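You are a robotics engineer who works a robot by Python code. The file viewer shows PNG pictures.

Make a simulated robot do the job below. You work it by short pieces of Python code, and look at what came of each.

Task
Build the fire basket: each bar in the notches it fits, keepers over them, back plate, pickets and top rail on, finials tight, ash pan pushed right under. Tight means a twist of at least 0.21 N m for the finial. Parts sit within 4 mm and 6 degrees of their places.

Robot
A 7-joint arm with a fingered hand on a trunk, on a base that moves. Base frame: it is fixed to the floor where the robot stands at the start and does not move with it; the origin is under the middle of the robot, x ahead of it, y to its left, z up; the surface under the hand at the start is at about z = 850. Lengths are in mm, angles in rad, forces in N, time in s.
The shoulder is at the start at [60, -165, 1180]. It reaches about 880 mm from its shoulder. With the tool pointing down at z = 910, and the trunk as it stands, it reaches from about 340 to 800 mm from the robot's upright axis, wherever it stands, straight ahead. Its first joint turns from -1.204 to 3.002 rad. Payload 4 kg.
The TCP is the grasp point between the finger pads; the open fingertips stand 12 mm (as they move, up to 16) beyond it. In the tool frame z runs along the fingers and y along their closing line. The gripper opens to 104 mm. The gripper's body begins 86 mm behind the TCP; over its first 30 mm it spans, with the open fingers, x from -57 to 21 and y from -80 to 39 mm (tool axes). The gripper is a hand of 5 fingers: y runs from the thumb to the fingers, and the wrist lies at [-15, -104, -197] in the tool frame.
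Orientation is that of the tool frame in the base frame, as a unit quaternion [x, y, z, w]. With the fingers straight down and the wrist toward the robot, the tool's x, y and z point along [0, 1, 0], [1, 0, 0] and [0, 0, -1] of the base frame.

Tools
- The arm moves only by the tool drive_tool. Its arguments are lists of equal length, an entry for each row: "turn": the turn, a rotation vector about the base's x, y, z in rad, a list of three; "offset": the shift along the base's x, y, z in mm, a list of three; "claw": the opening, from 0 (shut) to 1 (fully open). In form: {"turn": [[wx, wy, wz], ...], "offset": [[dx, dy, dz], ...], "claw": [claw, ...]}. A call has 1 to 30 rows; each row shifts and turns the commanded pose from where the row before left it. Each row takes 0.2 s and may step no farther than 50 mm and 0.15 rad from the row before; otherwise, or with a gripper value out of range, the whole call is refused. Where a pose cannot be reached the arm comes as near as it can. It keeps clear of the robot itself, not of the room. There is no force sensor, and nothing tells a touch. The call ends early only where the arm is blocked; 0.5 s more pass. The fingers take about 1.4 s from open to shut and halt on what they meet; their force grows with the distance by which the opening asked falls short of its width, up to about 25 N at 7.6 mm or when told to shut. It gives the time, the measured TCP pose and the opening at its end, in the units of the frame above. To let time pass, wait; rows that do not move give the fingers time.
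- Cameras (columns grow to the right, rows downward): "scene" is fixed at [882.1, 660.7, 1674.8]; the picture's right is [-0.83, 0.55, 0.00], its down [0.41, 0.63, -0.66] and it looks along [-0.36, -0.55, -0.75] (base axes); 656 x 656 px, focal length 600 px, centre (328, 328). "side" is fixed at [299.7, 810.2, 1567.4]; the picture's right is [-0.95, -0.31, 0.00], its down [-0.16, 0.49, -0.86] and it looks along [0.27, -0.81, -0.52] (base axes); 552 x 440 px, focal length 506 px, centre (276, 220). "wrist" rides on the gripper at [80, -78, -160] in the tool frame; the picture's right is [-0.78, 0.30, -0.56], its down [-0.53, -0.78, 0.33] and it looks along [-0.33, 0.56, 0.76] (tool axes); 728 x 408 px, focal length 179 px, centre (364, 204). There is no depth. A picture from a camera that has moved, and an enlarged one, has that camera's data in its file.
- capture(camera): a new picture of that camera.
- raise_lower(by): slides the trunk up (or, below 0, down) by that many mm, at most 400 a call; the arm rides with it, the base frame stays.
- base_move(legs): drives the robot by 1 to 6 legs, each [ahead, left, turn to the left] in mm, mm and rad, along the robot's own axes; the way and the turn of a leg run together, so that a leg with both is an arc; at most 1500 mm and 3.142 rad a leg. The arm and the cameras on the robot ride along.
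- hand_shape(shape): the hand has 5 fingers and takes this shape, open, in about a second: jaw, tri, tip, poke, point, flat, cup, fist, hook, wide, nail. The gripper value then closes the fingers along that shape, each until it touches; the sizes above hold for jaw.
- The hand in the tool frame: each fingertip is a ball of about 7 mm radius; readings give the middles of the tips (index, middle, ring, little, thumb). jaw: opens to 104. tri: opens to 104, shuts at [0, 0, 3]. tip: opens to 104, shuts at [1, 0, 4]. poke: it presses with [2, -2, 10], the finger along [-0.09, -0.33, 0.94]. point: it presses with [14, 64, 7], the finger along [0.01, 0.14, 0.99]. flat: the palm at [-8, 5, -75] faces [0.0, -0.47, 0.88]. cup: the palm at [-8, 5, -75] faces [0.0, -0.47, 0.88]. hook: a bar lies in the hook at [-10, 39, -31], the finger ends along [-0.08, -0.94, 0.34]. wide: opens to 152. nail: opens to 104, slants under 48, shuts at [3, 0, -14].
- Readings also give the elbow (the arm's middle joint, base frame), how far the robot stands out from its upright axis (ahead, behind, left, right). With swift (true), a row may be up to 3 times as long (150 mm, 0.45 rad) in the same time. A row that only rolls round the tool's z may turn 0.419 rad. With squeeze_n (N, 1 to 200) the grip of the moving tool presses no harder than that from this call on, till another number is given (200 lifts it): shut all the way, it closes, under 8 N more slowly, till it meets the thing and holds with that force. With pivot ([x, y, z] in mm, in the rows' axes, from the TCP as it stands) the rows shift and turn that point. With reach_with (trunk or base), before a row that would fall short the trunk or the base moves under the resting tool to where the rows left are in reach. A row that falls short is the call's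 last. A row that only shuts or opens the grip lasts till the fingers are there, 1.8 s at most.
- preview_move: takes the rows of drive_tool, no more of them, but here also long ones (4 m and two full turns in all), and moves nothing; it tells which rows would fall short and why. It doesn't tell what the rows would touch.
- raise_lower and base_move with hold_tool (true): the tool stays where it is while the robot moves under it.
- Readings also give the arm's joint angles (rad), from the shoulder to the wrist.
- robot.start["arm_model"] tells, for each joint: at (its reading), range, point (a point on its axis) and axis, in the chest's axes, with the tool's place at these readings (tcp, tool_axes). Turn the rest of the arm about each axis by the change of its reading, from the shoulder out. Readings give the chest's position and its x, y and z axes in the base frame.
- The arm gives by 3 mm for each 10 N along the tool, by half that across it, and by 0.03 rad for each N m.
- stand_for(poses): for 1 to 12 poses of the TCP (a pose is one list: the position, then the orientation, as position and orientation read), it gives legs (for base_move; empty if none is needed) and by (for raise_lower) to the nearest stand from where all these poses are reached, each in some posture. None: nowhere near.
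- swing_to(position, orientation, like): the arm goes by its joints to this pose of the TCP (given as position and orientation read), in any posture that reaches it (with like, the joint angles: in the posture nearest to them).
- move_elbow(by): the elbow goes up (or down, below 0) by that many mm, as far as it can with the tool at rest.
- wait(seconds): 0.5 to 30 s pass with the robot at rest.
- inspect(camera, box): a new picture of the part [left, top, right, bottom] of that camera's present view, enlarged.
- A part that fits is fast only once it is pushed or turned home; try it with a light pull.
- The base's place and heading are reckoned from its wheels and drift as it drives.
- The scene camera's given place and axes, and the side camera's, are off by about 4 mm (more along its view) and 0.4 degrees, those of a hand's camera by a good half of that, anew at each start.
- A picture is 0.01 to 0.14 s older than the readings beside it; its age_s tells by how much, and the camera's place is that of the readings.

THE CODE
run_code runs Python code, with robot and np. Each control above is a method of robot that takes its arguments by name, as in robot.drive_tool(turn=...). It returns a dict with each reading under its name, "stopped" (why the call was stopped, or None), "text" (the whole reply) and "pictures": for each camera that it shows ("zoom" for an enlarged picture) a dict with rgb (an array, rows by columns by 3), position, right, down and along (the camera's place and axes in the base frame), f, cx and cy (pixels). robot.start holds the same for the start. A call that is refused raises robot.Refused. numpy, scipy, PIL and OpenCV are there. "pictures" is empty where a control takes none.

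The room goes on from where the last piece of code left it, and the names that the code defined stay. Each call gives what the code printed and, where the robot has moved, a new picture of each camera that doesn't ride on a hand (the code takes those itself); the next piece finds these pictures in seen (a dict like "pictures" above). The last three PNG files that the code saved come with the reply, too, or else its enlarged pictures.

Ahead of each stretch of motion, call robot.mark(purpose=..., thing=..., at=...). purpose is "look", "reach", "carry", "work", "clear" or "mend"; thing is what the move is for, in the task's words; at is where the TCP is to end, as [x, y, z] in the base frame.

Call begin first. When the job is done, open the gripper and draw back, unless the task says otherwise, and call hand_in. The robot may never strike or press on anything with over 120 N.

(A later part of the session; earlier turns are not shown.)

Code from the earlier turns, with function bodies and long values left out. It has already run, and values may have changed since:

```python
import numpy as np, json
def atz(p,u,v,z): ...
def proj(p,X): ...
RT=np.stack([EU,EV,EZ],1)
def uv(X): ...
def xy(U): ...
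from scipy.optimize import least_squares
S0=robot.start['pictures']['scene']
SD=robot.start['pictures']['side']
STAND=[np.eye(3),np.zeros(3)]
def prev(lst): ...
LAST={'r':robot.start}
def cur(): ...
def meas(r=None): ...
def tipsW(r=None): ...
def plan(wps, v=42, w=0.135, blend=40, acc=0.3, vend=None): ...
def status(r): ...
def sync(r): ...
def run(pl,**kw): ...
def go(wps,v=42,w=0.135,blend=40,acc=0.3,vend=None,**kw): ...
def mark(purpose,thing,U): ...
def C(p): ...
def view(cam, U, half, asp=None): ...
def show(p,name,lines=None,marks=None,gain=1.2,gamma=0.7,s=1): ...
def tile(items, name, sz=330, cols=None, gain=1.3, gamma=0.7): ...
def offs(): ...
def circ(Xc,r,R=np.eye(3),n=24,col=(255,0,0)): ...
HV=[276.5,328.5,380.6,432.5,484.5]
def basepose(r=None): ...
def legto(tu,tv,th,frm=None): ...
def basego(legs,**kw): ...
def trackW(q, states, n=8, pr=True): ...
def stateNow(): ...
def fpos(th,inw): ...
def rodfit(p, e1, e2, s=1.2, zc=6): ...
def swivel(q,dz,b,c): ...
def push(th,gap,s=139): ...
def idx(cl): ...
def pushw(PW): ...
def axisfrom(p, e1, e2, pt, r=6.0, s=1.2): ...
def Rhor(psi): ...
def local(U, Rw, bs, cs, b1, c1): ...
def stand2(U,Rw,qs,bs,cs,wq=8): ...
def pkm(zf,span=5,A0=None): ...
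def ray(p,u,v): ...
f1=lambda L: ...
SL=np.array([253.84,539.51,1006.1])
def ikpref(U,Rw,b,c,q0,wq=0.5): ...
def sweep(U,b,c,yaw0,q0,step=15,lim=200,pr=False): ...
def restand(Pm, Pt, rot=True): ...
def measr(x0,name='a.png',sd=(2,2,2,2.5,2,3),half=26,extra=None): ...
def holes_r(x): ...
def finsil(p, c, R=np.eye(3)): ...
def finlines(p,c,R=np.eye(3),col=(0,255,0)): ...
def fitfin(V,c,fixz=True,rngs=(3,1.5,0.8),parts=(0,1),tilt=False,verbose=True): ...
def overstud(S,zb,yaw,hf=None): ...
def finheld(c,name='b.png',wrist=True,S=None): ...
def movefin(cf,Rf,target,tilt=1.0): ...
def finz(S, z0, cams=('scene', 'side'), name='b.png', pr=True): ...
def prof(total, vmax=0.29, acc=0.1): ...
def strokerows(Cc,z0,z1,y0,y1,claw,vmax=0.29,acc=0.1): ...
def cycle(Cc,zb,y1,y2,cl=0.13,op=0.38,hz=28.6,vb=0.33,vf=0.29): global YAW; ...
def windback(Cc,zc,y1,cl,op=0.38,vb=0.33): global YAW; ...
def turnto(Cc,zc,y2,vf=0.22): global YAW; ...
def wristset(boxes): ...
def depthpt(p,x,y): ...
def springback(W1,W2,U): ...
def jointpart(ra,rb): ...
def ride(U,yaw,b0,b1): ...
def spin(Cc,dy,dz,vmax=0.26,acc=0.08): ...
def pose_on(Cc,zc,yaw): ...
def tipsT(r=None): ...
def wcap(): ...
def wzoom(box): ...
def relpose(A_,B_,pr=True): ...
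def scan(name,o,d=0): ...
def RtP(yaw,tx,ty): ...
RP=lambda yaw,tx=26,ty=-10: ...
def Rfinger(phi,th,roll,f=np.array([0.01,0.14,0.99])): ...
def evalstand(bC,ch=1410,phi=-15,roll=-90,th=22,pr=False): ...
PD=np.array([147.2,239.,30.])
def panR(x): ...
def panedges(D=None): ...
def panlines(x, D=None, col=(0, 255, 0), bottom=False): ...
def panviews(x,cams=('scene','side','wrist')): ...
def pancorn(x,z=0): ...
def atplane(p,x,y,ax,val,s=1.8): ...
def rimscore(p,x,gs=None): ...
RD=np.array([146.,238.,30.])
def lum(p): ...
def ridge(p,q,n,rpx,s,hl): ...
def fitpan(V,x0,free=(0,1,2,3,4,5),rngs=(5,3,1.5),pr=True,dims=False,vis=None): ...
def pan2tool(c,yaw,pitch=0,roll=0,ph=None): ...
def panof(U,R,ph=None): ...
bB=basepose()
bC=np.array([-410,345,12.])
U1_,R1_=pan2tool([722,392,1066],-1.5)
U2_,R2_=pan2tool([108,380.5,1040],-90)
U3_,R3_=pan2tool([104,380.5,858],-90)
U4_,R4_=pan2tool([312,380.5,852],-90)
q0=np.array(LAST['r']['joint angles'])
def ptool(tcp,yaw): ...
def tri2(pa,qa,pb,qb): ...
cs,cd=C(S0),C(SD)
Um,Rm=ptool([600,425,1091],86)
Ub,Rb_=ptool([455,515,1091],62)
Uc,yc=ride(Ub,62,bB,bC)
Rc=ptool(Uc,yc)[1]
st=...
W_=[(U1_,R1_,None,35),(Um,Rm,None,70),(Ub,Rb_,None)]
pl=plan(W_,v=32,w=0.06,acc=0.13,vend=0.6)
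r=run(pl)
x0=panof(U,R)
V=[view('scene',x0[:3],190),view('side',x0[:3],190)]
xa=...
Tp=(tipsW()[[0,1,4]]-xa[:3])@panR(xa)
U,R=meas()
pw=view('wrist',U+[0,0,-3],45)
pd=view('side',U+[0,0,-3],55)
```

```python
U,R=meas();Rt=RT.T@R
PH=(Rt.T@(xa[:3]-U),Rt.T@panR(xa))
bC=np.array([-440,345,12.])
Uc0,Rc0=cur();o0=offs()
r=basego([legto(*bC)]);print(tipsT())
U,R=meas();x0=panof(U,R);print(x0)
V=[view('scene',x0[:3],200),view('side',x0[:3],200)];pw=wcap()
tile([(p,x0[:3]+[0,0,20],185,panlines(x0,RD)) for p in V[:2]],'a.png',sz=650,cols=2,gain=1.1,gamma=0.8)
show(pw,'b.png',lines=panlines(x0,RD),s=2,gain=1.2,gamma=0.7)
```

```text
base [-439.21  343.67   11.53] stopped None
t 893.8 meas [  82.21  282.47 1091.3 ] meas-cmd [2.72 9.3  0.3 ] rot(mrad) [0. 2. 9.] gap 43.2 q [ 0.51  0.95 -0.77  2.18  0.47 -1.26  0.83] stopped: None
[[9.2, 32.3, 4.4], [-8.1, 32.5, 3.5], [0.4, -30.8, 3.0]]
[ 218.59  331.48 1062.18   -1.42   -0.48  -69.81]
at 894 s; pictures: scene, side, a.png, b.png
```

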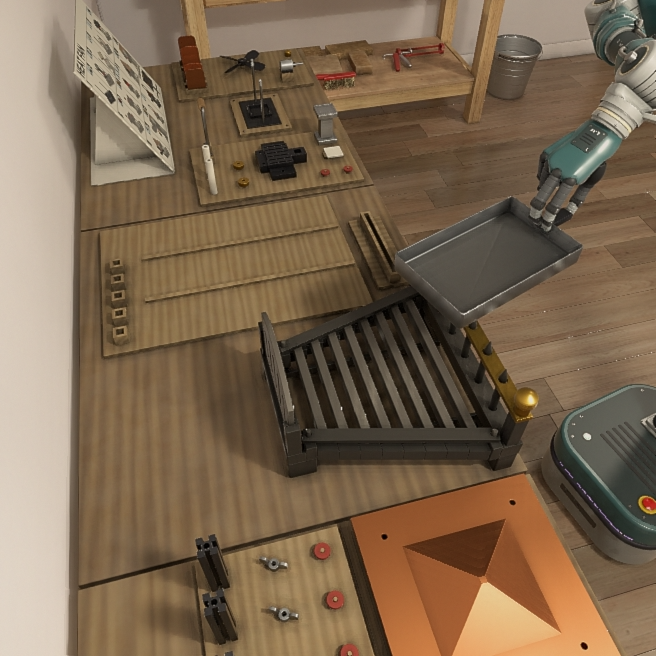

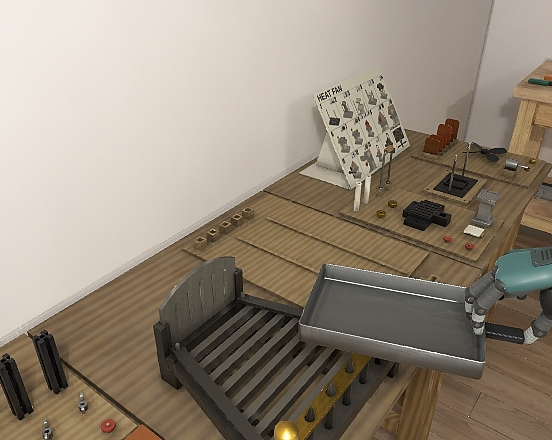

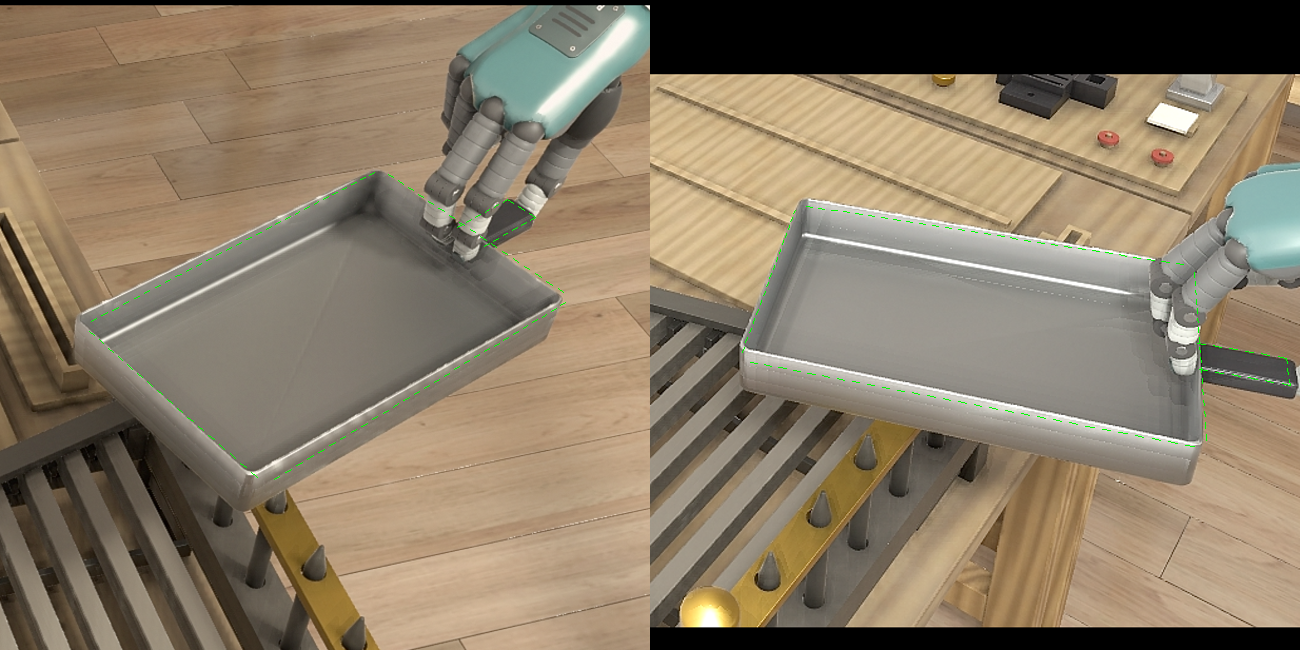

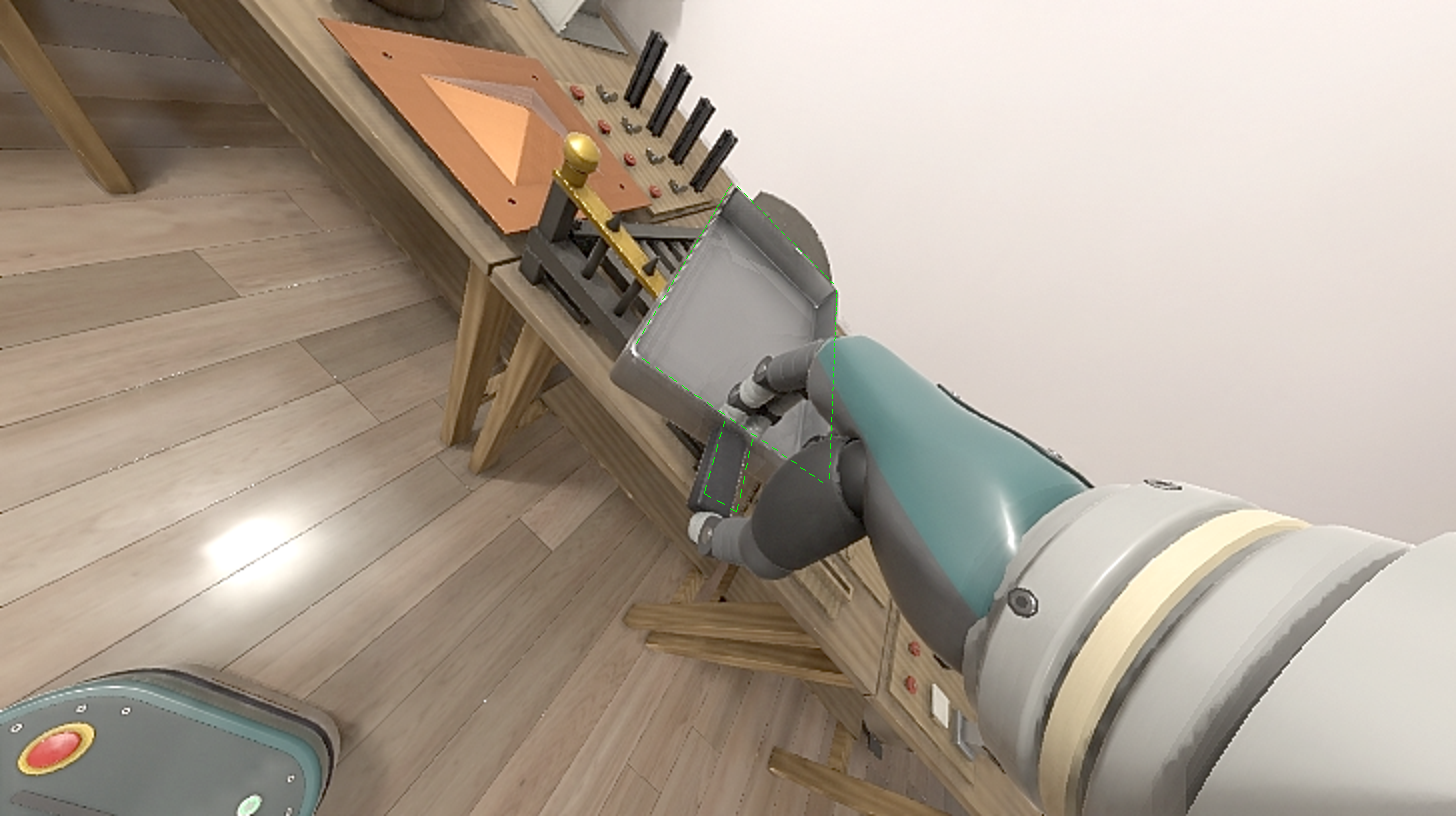

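```python
r=robot.wait(seconds=0.5);sync(r);status(r);print(tipsT(),basepose())
U,R=meas();x0=panof(U,R)
V=[view('scene',x0[:3],200),view('side',x0[:3],200)]
xa=fitpan(V,x0+[3,-2,2,1,0,0],rngs=(8,5,3,1.5));print(x0.round(2))
pw=view('wrist',x0[:3]+[-30,0,20],110)
items=[];pts=[np.r_[SL[:2],1033.9]]+[np.array([253.6,v,1013.]) for v in HV[::-1][:2]]
for P_1 in pts:
    p=view('wrist',P_1,30)
    items.append((p,P_1-[0,0,10],35,(finlines(p,np.r_[SL[:2],991.7]) if P_1 is pts[0] else circ(P_1,0.6,col=(255,0,255)))))
tile(items,'b.png',sz=420,cols=3)
tile([(p,xa[:3]+[0,0,20],175,panlines(xa,RD)) for p in V[:2]],'a.png',sz=650,cols=2,gain=1.1,gamma=0.8)
show(pw,'c.png',lines=panlines(x0,RD),s=1.8,gain=1.2,gamma=0.7)
```

```text
t 894.3 meas [  82.53  282.16 1090.9 ] meas-cmd [0. 0. 0.] rot(mrad) [0. 0. 0.] gap 43.2 q [ 0.51  0.95 -0.77  2.18  0.47 -1.26  0.83] stopped: None
[[9.2, 32.3, 4.4], [-8.1, 32.5, 3.5], [0.4, -30.8, 3.0]] [-439.46  343.78   11.53]
pan [ 221.46  325.88 1060.05   -1.35   -0.18  -71.32    0.      0.  ] n 198 med 0.29
[ 218.92  331.17 1061.78   -1.42   -0.48  -69.81]
at 894 s; pictures: scene, side, b.png, a.png, c.png
```

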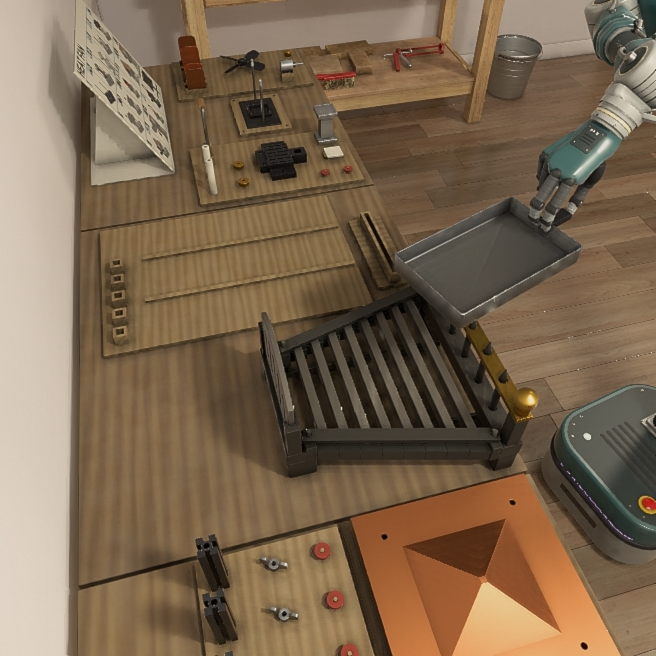

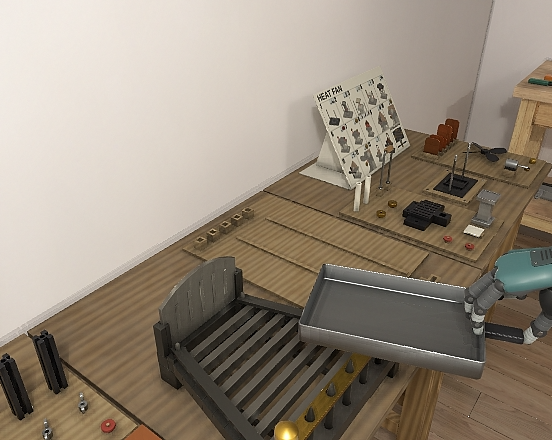

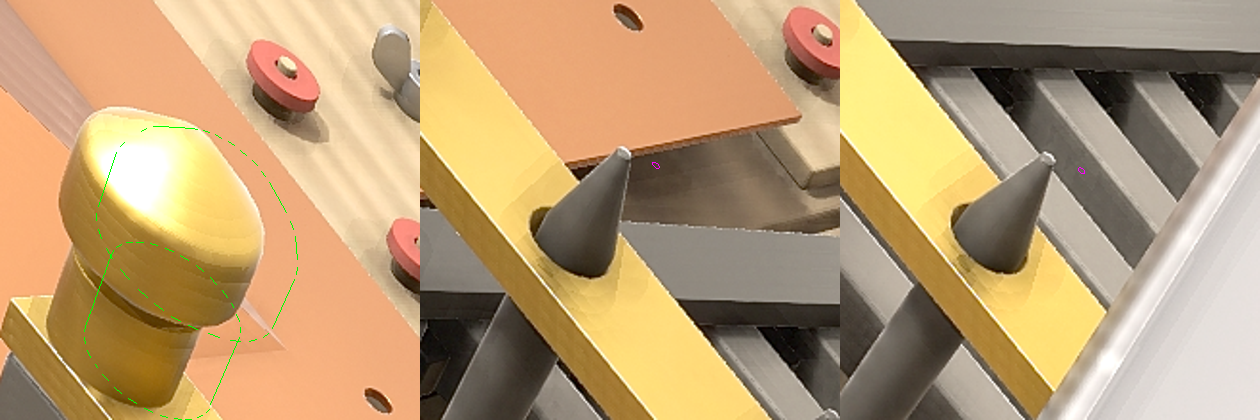

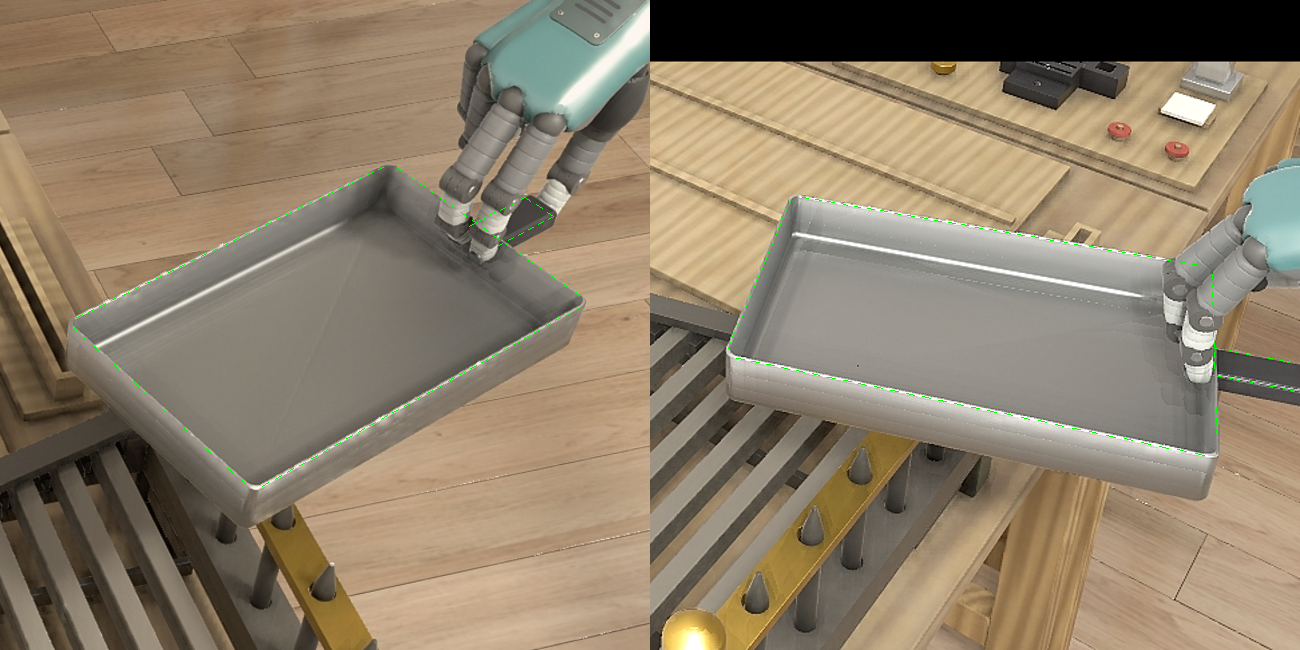

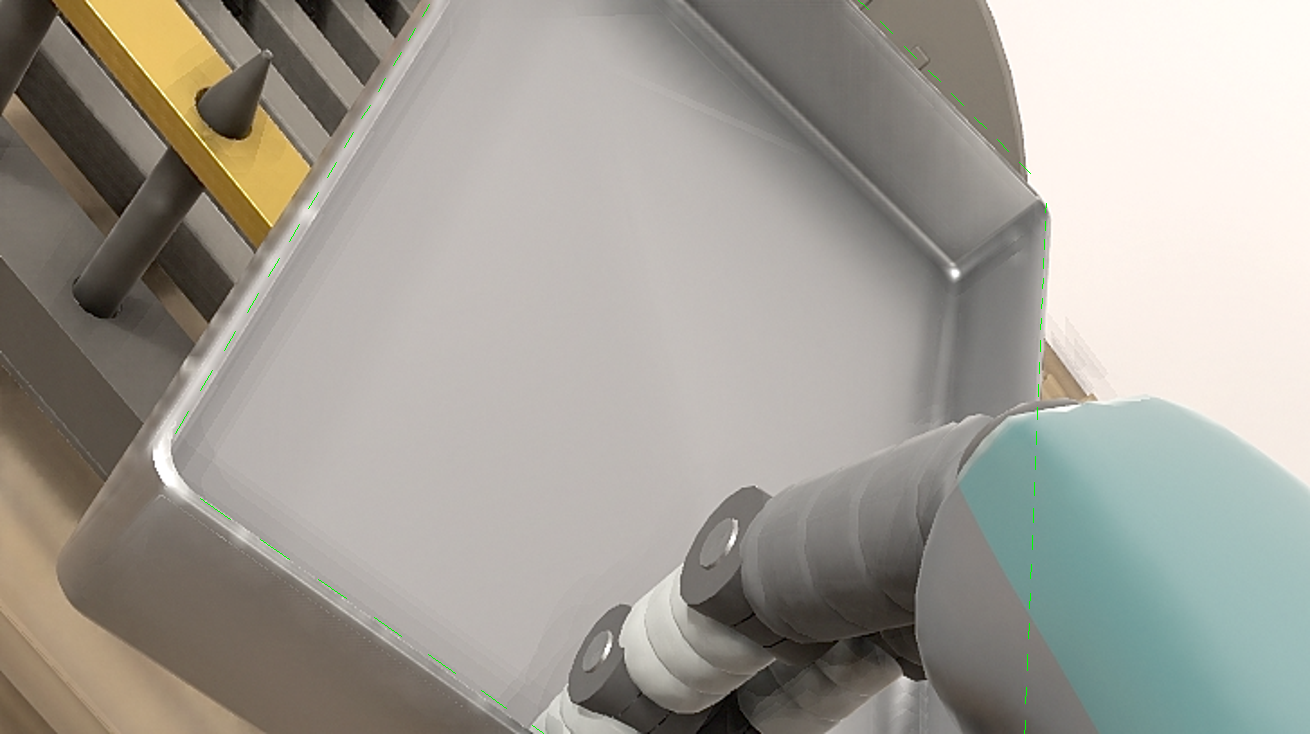

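```python
Pm=[];Pt=[]
for (p,U_,half,L),(x,y),P_1 in zip(items[1:],[(623-420,152),(1047-840,158)],pts[1:]):
    X=xy(U_);q=proj(p,X);hp=half*p['f']/((X-p['position'])@p['along']);l,t=int(q[0]-hp),int(q[1]-hp);n=int(2*hp)
    Pm.append(uv(atz(p,l+x*n/420,t+y*n/420,P_1[2])));Pt.append(P_1);print(Pm[-1],Pm[-1]-P_1)
cf,_=fitfin([items[0][0]],np.r_[SL[:2]+[-5,7],991.7],fixz=True,rngs=(4,2,1));Pm.append(cf);Pt.append(np.r_[SL[:2],991.7]);print(cf-Pt[-1])
for k in range(2):
    Pm.append(x0[:3]+panR(x0)@[0,-140,20]);Pt.append(xa[:3]+panR(xa)@[0,-140,20])
print(Pm[-1]-Pt[-1])
STAND_old=[STAND[0].copy(),STAND[1].copy()]
restand(Pm,Pt);print(basepose())
U,R=meas();Rt=RT.T@R
PH=(Rt.T@(xa[:3]-U),Rt.T@panR(xa));print(PH,((tipsW()[[0,1,4]]-xa[:3])@panR(xa)).round(1))
# guide rails: drawn at v=301/455 inner faces, top z 865.5
def raillines(vr=301,vl=455,z=865.5,u0=249,u1=540,col=(0,255,0)):
    L=[]
    for v in(vr,vl):
        for zz in(z,851.5):
            for a in np.arange(u0,u1,12): L.append((xy([a,v,zz]),xy([a+6,v,zz]),col if zz==z else (255,0,255)))
    for a in np.arange(vr,vl,12): L.append((xy([u1,a,z]),xy([u1,a+6,z]),col))
    return L
ps=view('scene',np.array([380,330,860.]),110);show(ps,'a.png',lines=raillines(),s=1.7,gain=2,gamma=0.6)
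pw=view('wrist',np.array([250,470,865.]),50);show(pw,'b.png',lines=raillines(),s=1.8,gain=2,gamma=0.6)
pd=view('side',np.array([330,430,860.]),120);show(pd,'c.png',lines=raillines(),s=2.2,gain=2,gamma=0.6)
```

```text
[ 249.    487.78 1013.  ] [-4.6   3.28  0.  ]
[ 248.6   436.39 1013.  ] [-5.    3.89  0.  ]
finial [248.29 542.52 991.7    0.     0.  ] n 111 med 1.01
[-5.55  3.01 -0.  ]
[-1.33  1.94  1.89]
turn -0.80 deg shift there [ 3.6 -2.8 -0.8] res [[0.1, -0.4], [-1.0, 0.2], [-0.1, -0.7], [0.5, 0.5], [0.5, 0.5]]
[-436.72  349.71   10.72]
(array([  0.86, 140.93,  43.81]), array([[-1.  ,  0.01, -0.04],
       [ 0.  ,  0.99,  0.11],
       [ 0.04,  0.11, -0.99]])) [[ -10.1 -112.4   26.4]
 [   7.2 -112.4   28. ]
 [  -1.4 -175.3   20.9]]
at 894 s; pictures: a.png, b.png, c.png
```

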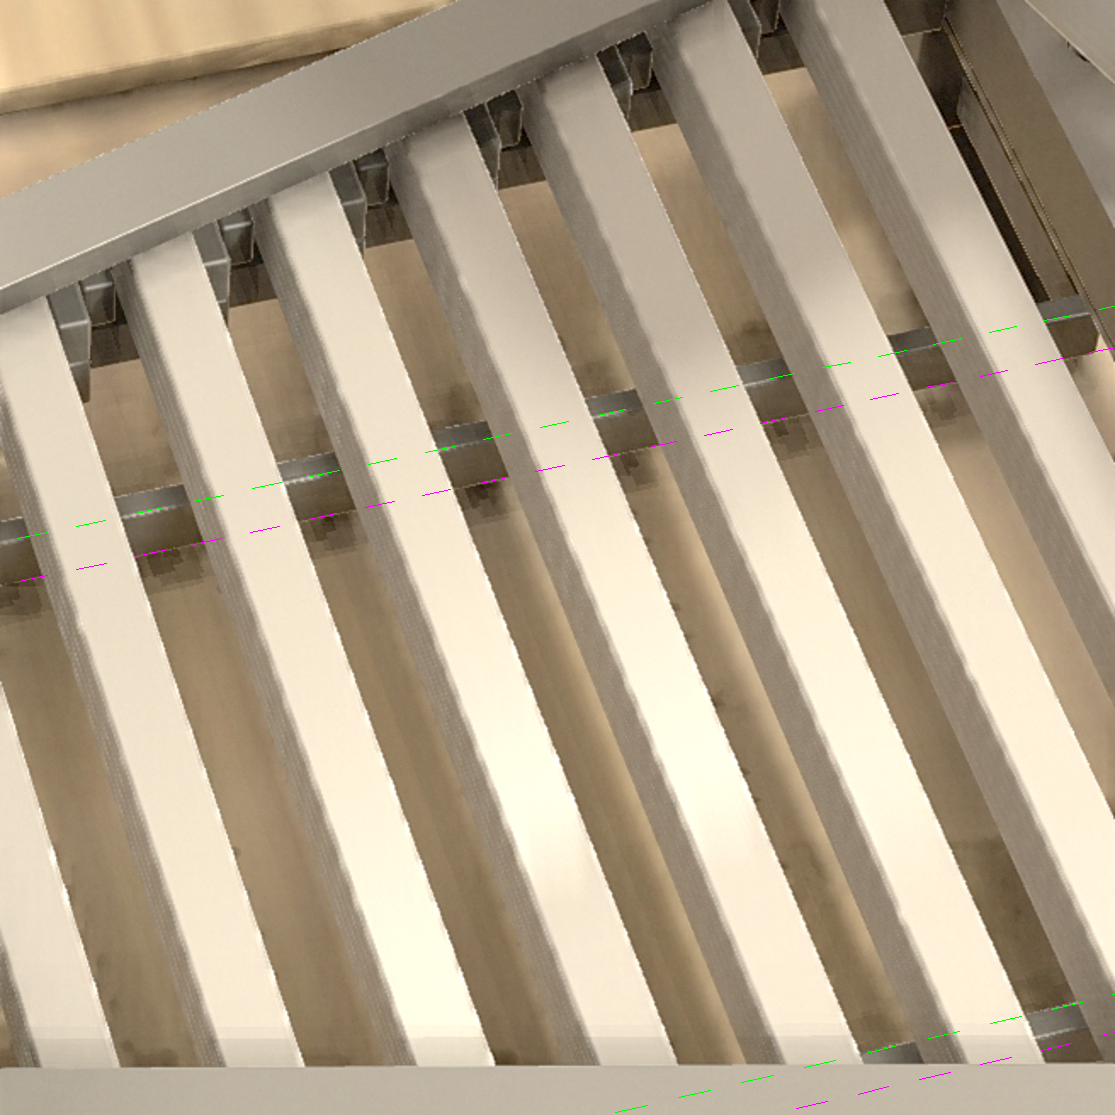

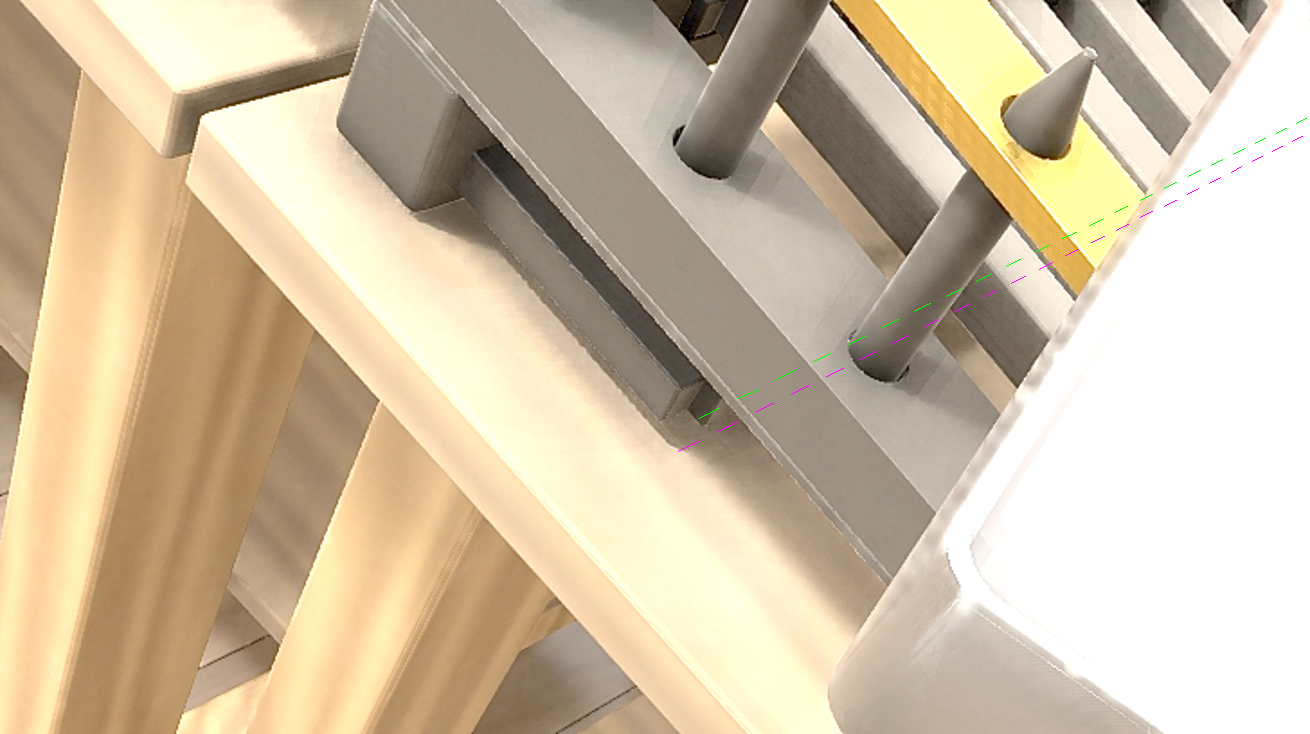

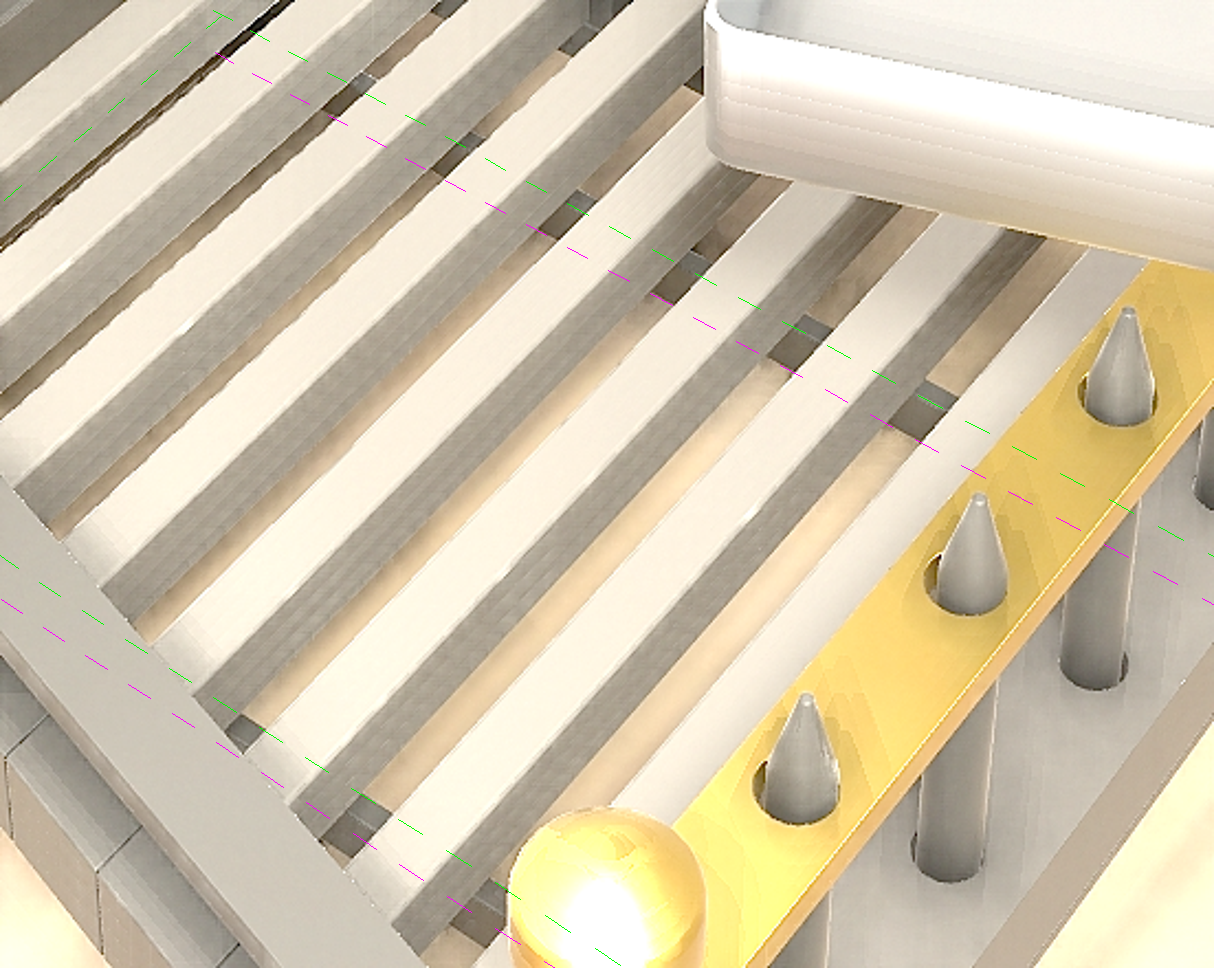

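```python
VC=380.2
Ua,Ra=pan2tool([100,VC,1056],-90,0.3);Ub,Rb_=pan2tool([105,VC,859],-90,0.3)
W_=[(Ua,Ra,None,26),(Ub,Rb_,None)]
pl=plan(W_,v=24,w=0.05,acc=0.15,vend=0.45)
print(len(pl));print(np.array([np.r_[pancorn(panof(p[0],p[1]))[:,0].max(),pancorn(panof(p[0],p[1]))[:,2].min()] for p in pl]).round(0).tolist())
rr=prev([p[:2] for p in pl][:30])
if 'every row is in reach' in rr['text']:
    r=run(pl)
    r=robot.wait(seconds=0.5);LAST['r']=r;status(r);print(tipsT())
    U,R=meas();x0=panof(U,R);print(x0)
    ps=view('scene',x0[:3]+[40,0,20],190);pw=view('wrist',x0[:3]+[60,0,20],150)
    show(ps,'a.png',lines=panlines(x0,RD)+raillines(302,458,u0=257),s=1.7,gain=1.3,gamma=0.7)
    show(pw,'b.png',lines=panlines(x0,RD)+raillines(302,458,u0=257),s=1.9,gain=1.3,gamma=0.7)
```

```text
26
[[357.0, 1057.0], [353.0, 1057.0], [346.0, 1057.0], [337.0, 1057.0], [324.0, 1057.0], [309.0, 1057.0], [291.0, 1057.0], [270.0, 1057.0], [250.0, 1057.0], [229.0, 1052.0], [220.0, 1032.0], [221.0, 1010.0], [221.0, 989.0], [222.0, 970.0], [222.0, 952.0], [223.0, 936.0], [223.0, 921.0], [223.0, 908.0], [224.0, 897.0], [224.0, 887.0], [224.0, 878.0], [224.0, 871.0], [224.0, 866.0], [224.0, 862.0], [224.0, 859.0], [224.0, 858.0]]
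every row is in reach
fingertips at the last pose, as now bent (base frame): [[120.0, 360.0, 883.0], [115.0, 344.0, 884.0], [68.0, 345.0, 949.0], [63.0, 335.0, 955.0], [60.0, 373.0, 877.0]]
t 900.6 meas [-39.21 381.39 884.4 ] meas-cmd [ 0.93  0.09 -1.27] rot(mrad) [1. 1. 5.] gap 42.8 q [ 0.26  0.52 -1.22  1.89 -0.35 -1.41  1.48] stopped: None
t 901.1 meas [-39.62 381.03 883.9 ] meas-cmd [ 0.53 -0.27 -1.77] rot(mrad) [1. 1. 5.] gap 42.8 q [ 0.26  0.52 -1.22  1.89 -0.35 -1.41  1.48] stopped: None
[[10.5, 31.7, 4.9], [-8.1, 32.5, 3.5], [0.4, -30.8, 3.0]]
[105.5  380.67 857.03   0.22   0.07 -89.72]
at 901 s; pictures: scene, side, a.png, b.png
```

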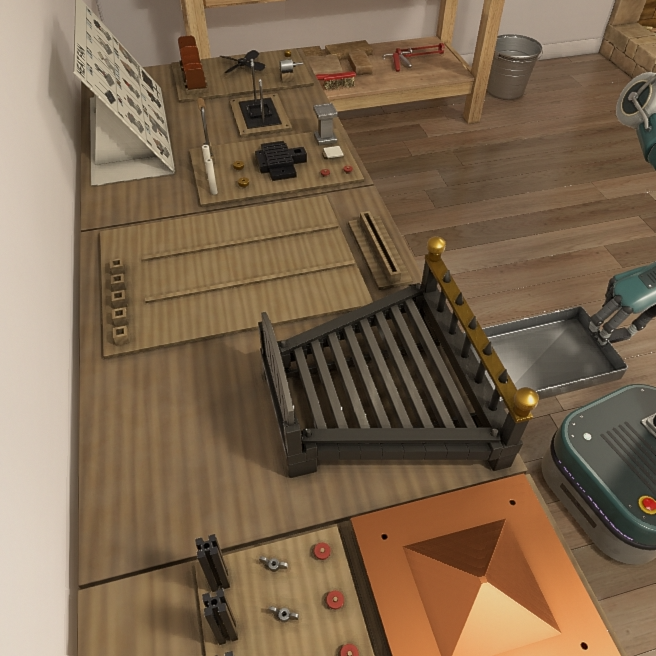

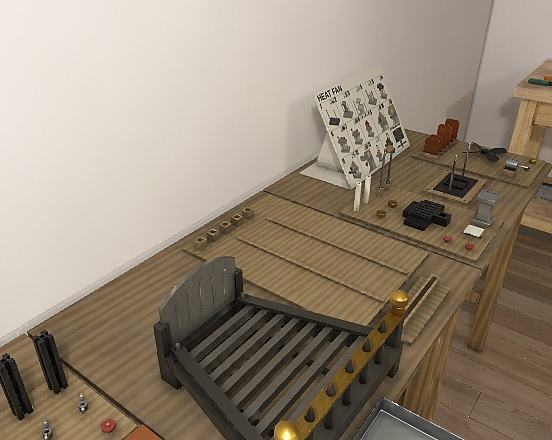

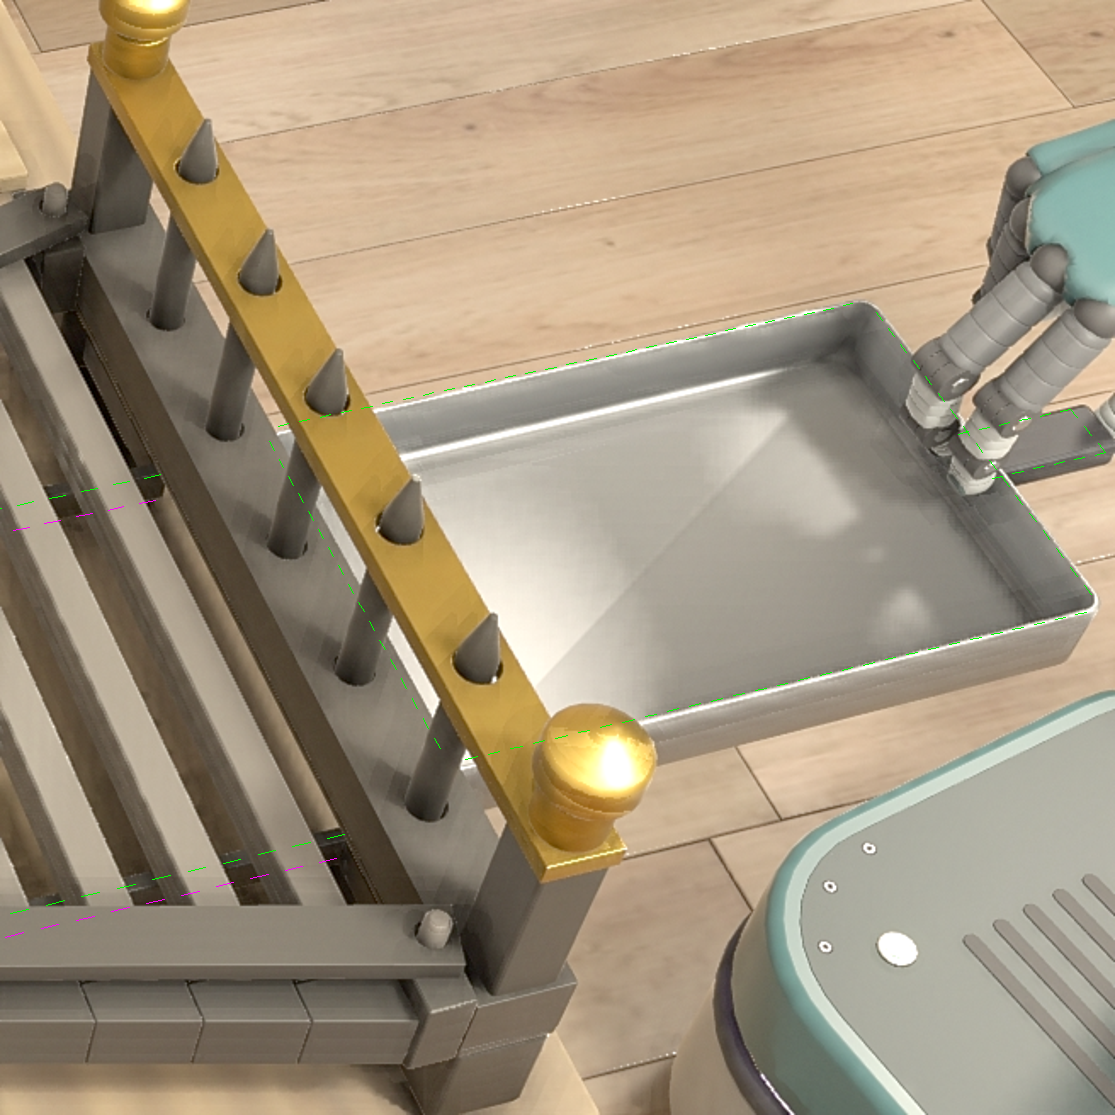

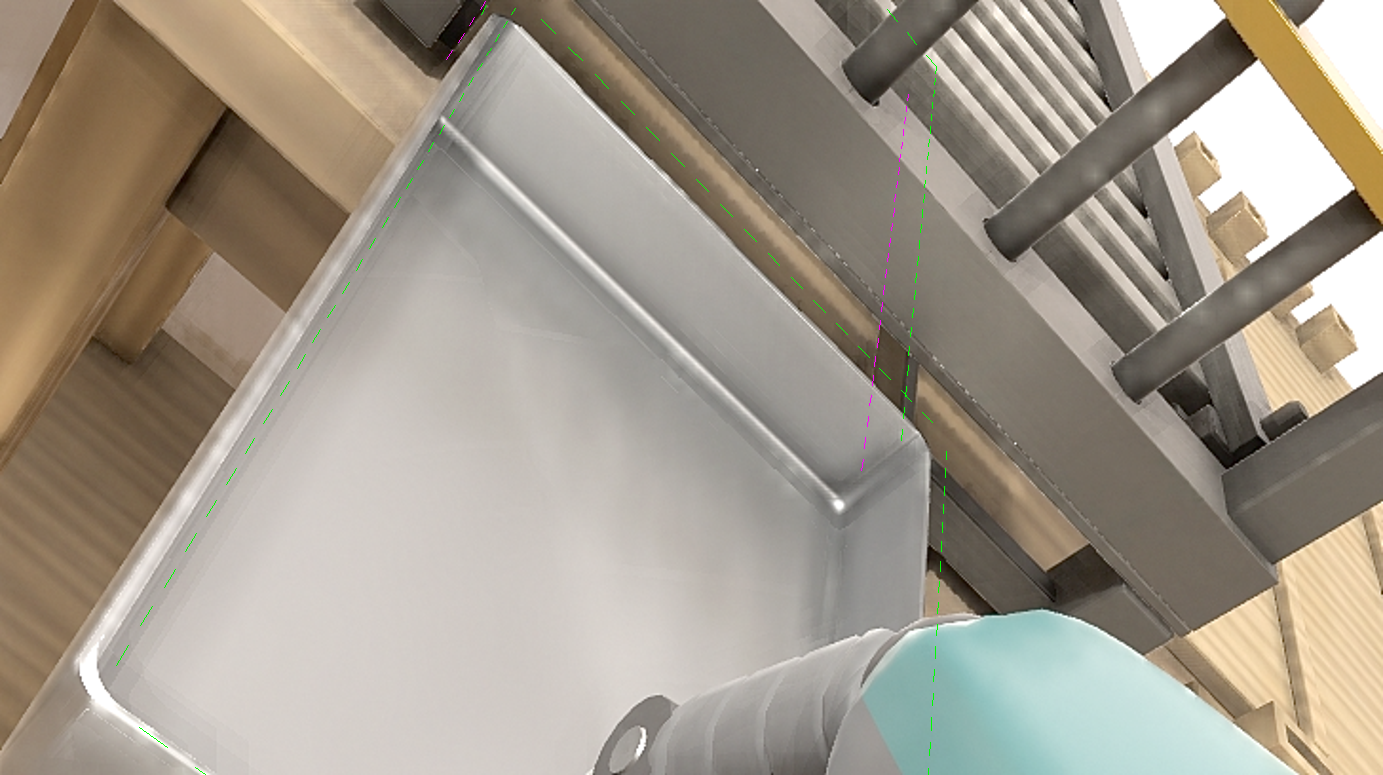

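```python
pd=view('side',x0[:3]+[90,-50,20],90)
def vis(p,X):
    if p is ps: return X[0]<165 or X[0]>212 and False
    return True
xs=fitpan([ps,pd],x0+[0,0,-3,-1.3,0,0],rngs=(6,4,2,1.2),vis=vis)
xw=fitpan([pw],xs,rngs=(5,3,2,1.2))
xa=fitpan([ps,pd,pw],xs,rngs=(4,2,1.2),vis=vis)
for x in(xs,xw,xa): print(pancorn(x).round(1).tolist(),((tipsW()[[0,1,4]]-x[:3])@panR(x)).round(1).tolist())
TE_=[(xy([222,v,851.5]),xy([222,v+5,851.5]),(255,0,0)) for v in range(280,540,10)]+[(xy([238,v,891]),xy([238,v+5,891]),(0,255,255)) for v in range(230,540,10)]
pz=view('wrist',np.array([228,460,865.]),45)
show(pz,'a.png',lines=panlines(xa,RD)+panlines(xa,PD+[1,2,0],col=(255,255,0),bottom=True)[-160:]+raillines(302,458,u0=257)+TE_,s=1.8,gain=1.4,gamma=0.6)
show(pd,'b.png',lines=panlines(xa,RD)+TE_,s=2,gain=1.3,gamma=0.7)
```

```text
pan [104.11 381.21 855.96  -1.05  -0.2  -89.71   0.     0.  ] n 99 med 0.17
pan [104.06 383.19 854.99  -1.15  -0.27 -89.96   0.     0.  ] n 73 med 0.25
pan [103.81 383.42 858.62  -2.98  -0.33 -90.15   0.     0.  ] n 153 med 0.74
[[-15.7, 454.2, 857.9], [-15.0, 307.0, 858.4], [224.0, 308.2, 854.0], [223.2, 455.4, 853.5]] [[-10.7, -112.1, 24.4], [7.8, -111.6, 26.5], [-0.8, -174.3, 18.1]]
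[[-15.5, 456.7, 857.0], [-15.3, 309.5, 857.7], [223.6, 309.7, 852.9], [223.5, 456.9, 852.2]] [[-8.2, -112.1, 25.2], [10.3, -111.6, 27.3], [1.9, -174.3, 18.8]]
[[-15.4, 457.3, 864.4], [-15.7, 310.1, 865.3], [223.0, 309.5, 852.8], [223.3, 456.7, 852.0]] [[-7.6, -112.5, 18.0], [10.9, -111.9, 20.1], [2.7, -174.4, 9.6]]
at 901 s; pictures: a.png, b.png
```

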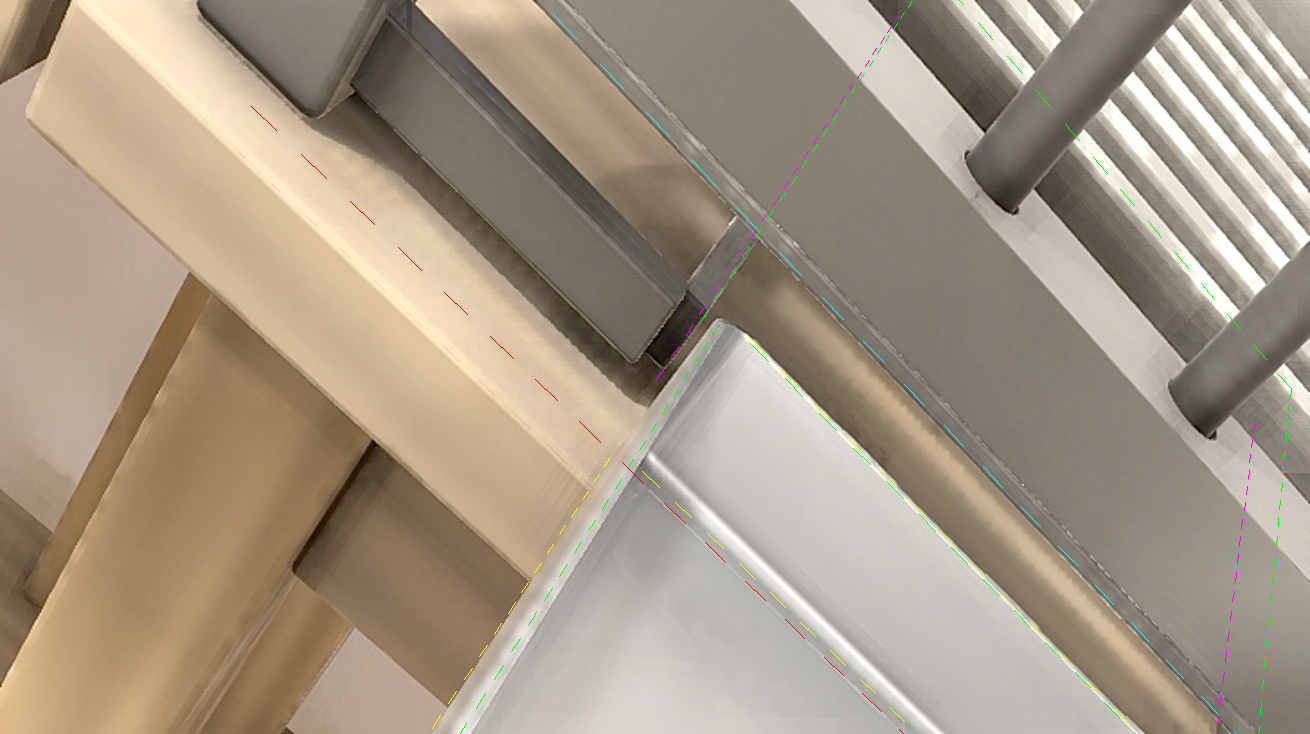

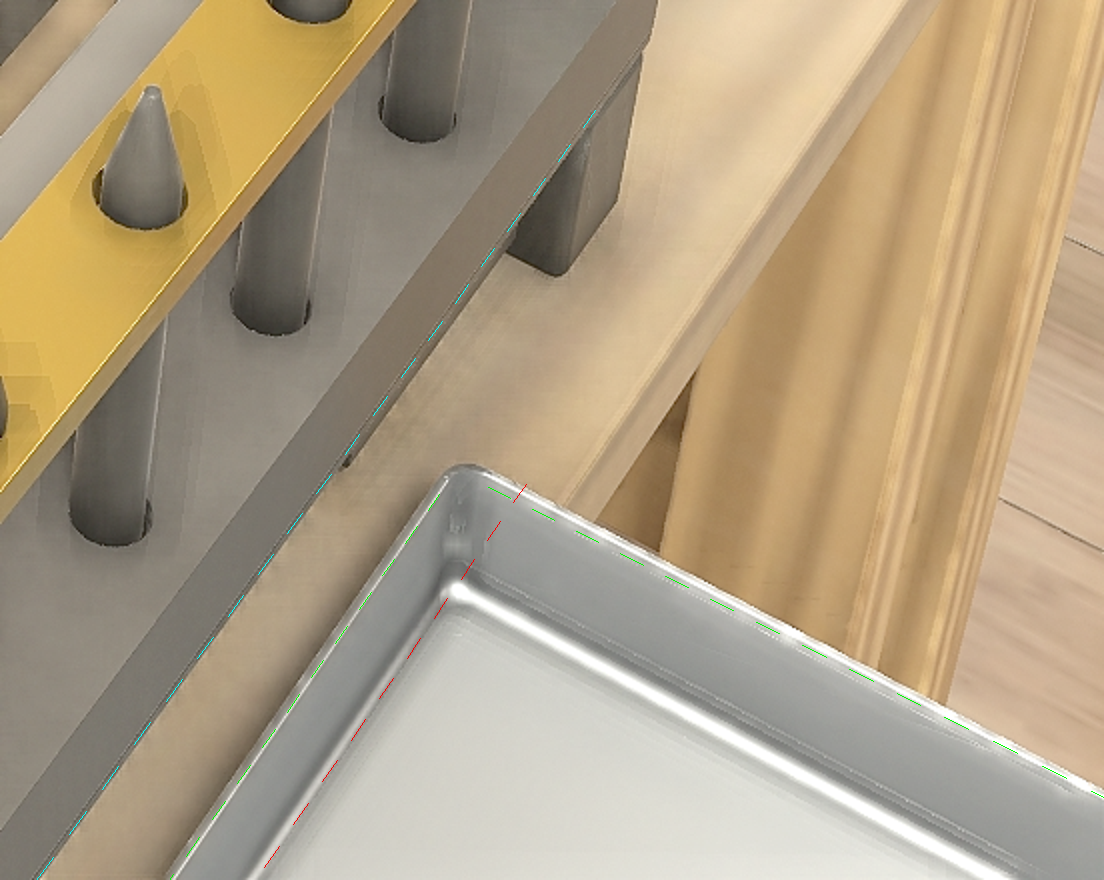

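```python
U,R=cur()
mark('work','ash pan',np.array([150,379,879.]))
r=go([(U+[10,-2.2,0],R,None,6),(U+[60,-2.4,-2],R,None)],v=14,acc=0.25)
print(tipsT())
U,R=meas();x0=xs+np.r_[60,-2.4,-1.5,0.4,0,0]
ps=view('scene',x0[:3]+[0,0,20],190);pw=view('wrist',np.array([200,400,870.]),130)
xs=fitpan([ps],x0,rngs=(5,3,2,1.2),vis=lambda p,X:X[0]<165,free=(0,1,3,5))
show(ps,'a.png',lines=panlines(xs,RD)+raillines(302,458,u0=257),s=1.7,gain=1.3,gamma=0.7)
show(pw,'b.png',s=1.9,gain=1.4,gamma=0.6)
```

```text
t 903.3 meas [ 19.73 378.05 882.2 ] meas-cmd [-0.12 -0.84 -1.47] rot(mrad) [1. 1. 5.] gap 42.8 q [ 0.34  0.51 -1.15  1.77 -0.25 -1.31  1.41] stopped: None
[[10.5, 31.7, 4.9], [-8.1, 32.5, 3.5], [0.4, -30.8, 3.0]]
pan [165.51 379.91 854.46  -1.85  -0.2  -90.34   0.     0.  ] n 46 med 0.19
at 903 s; pictures: scene, side, a.png, b.png
```

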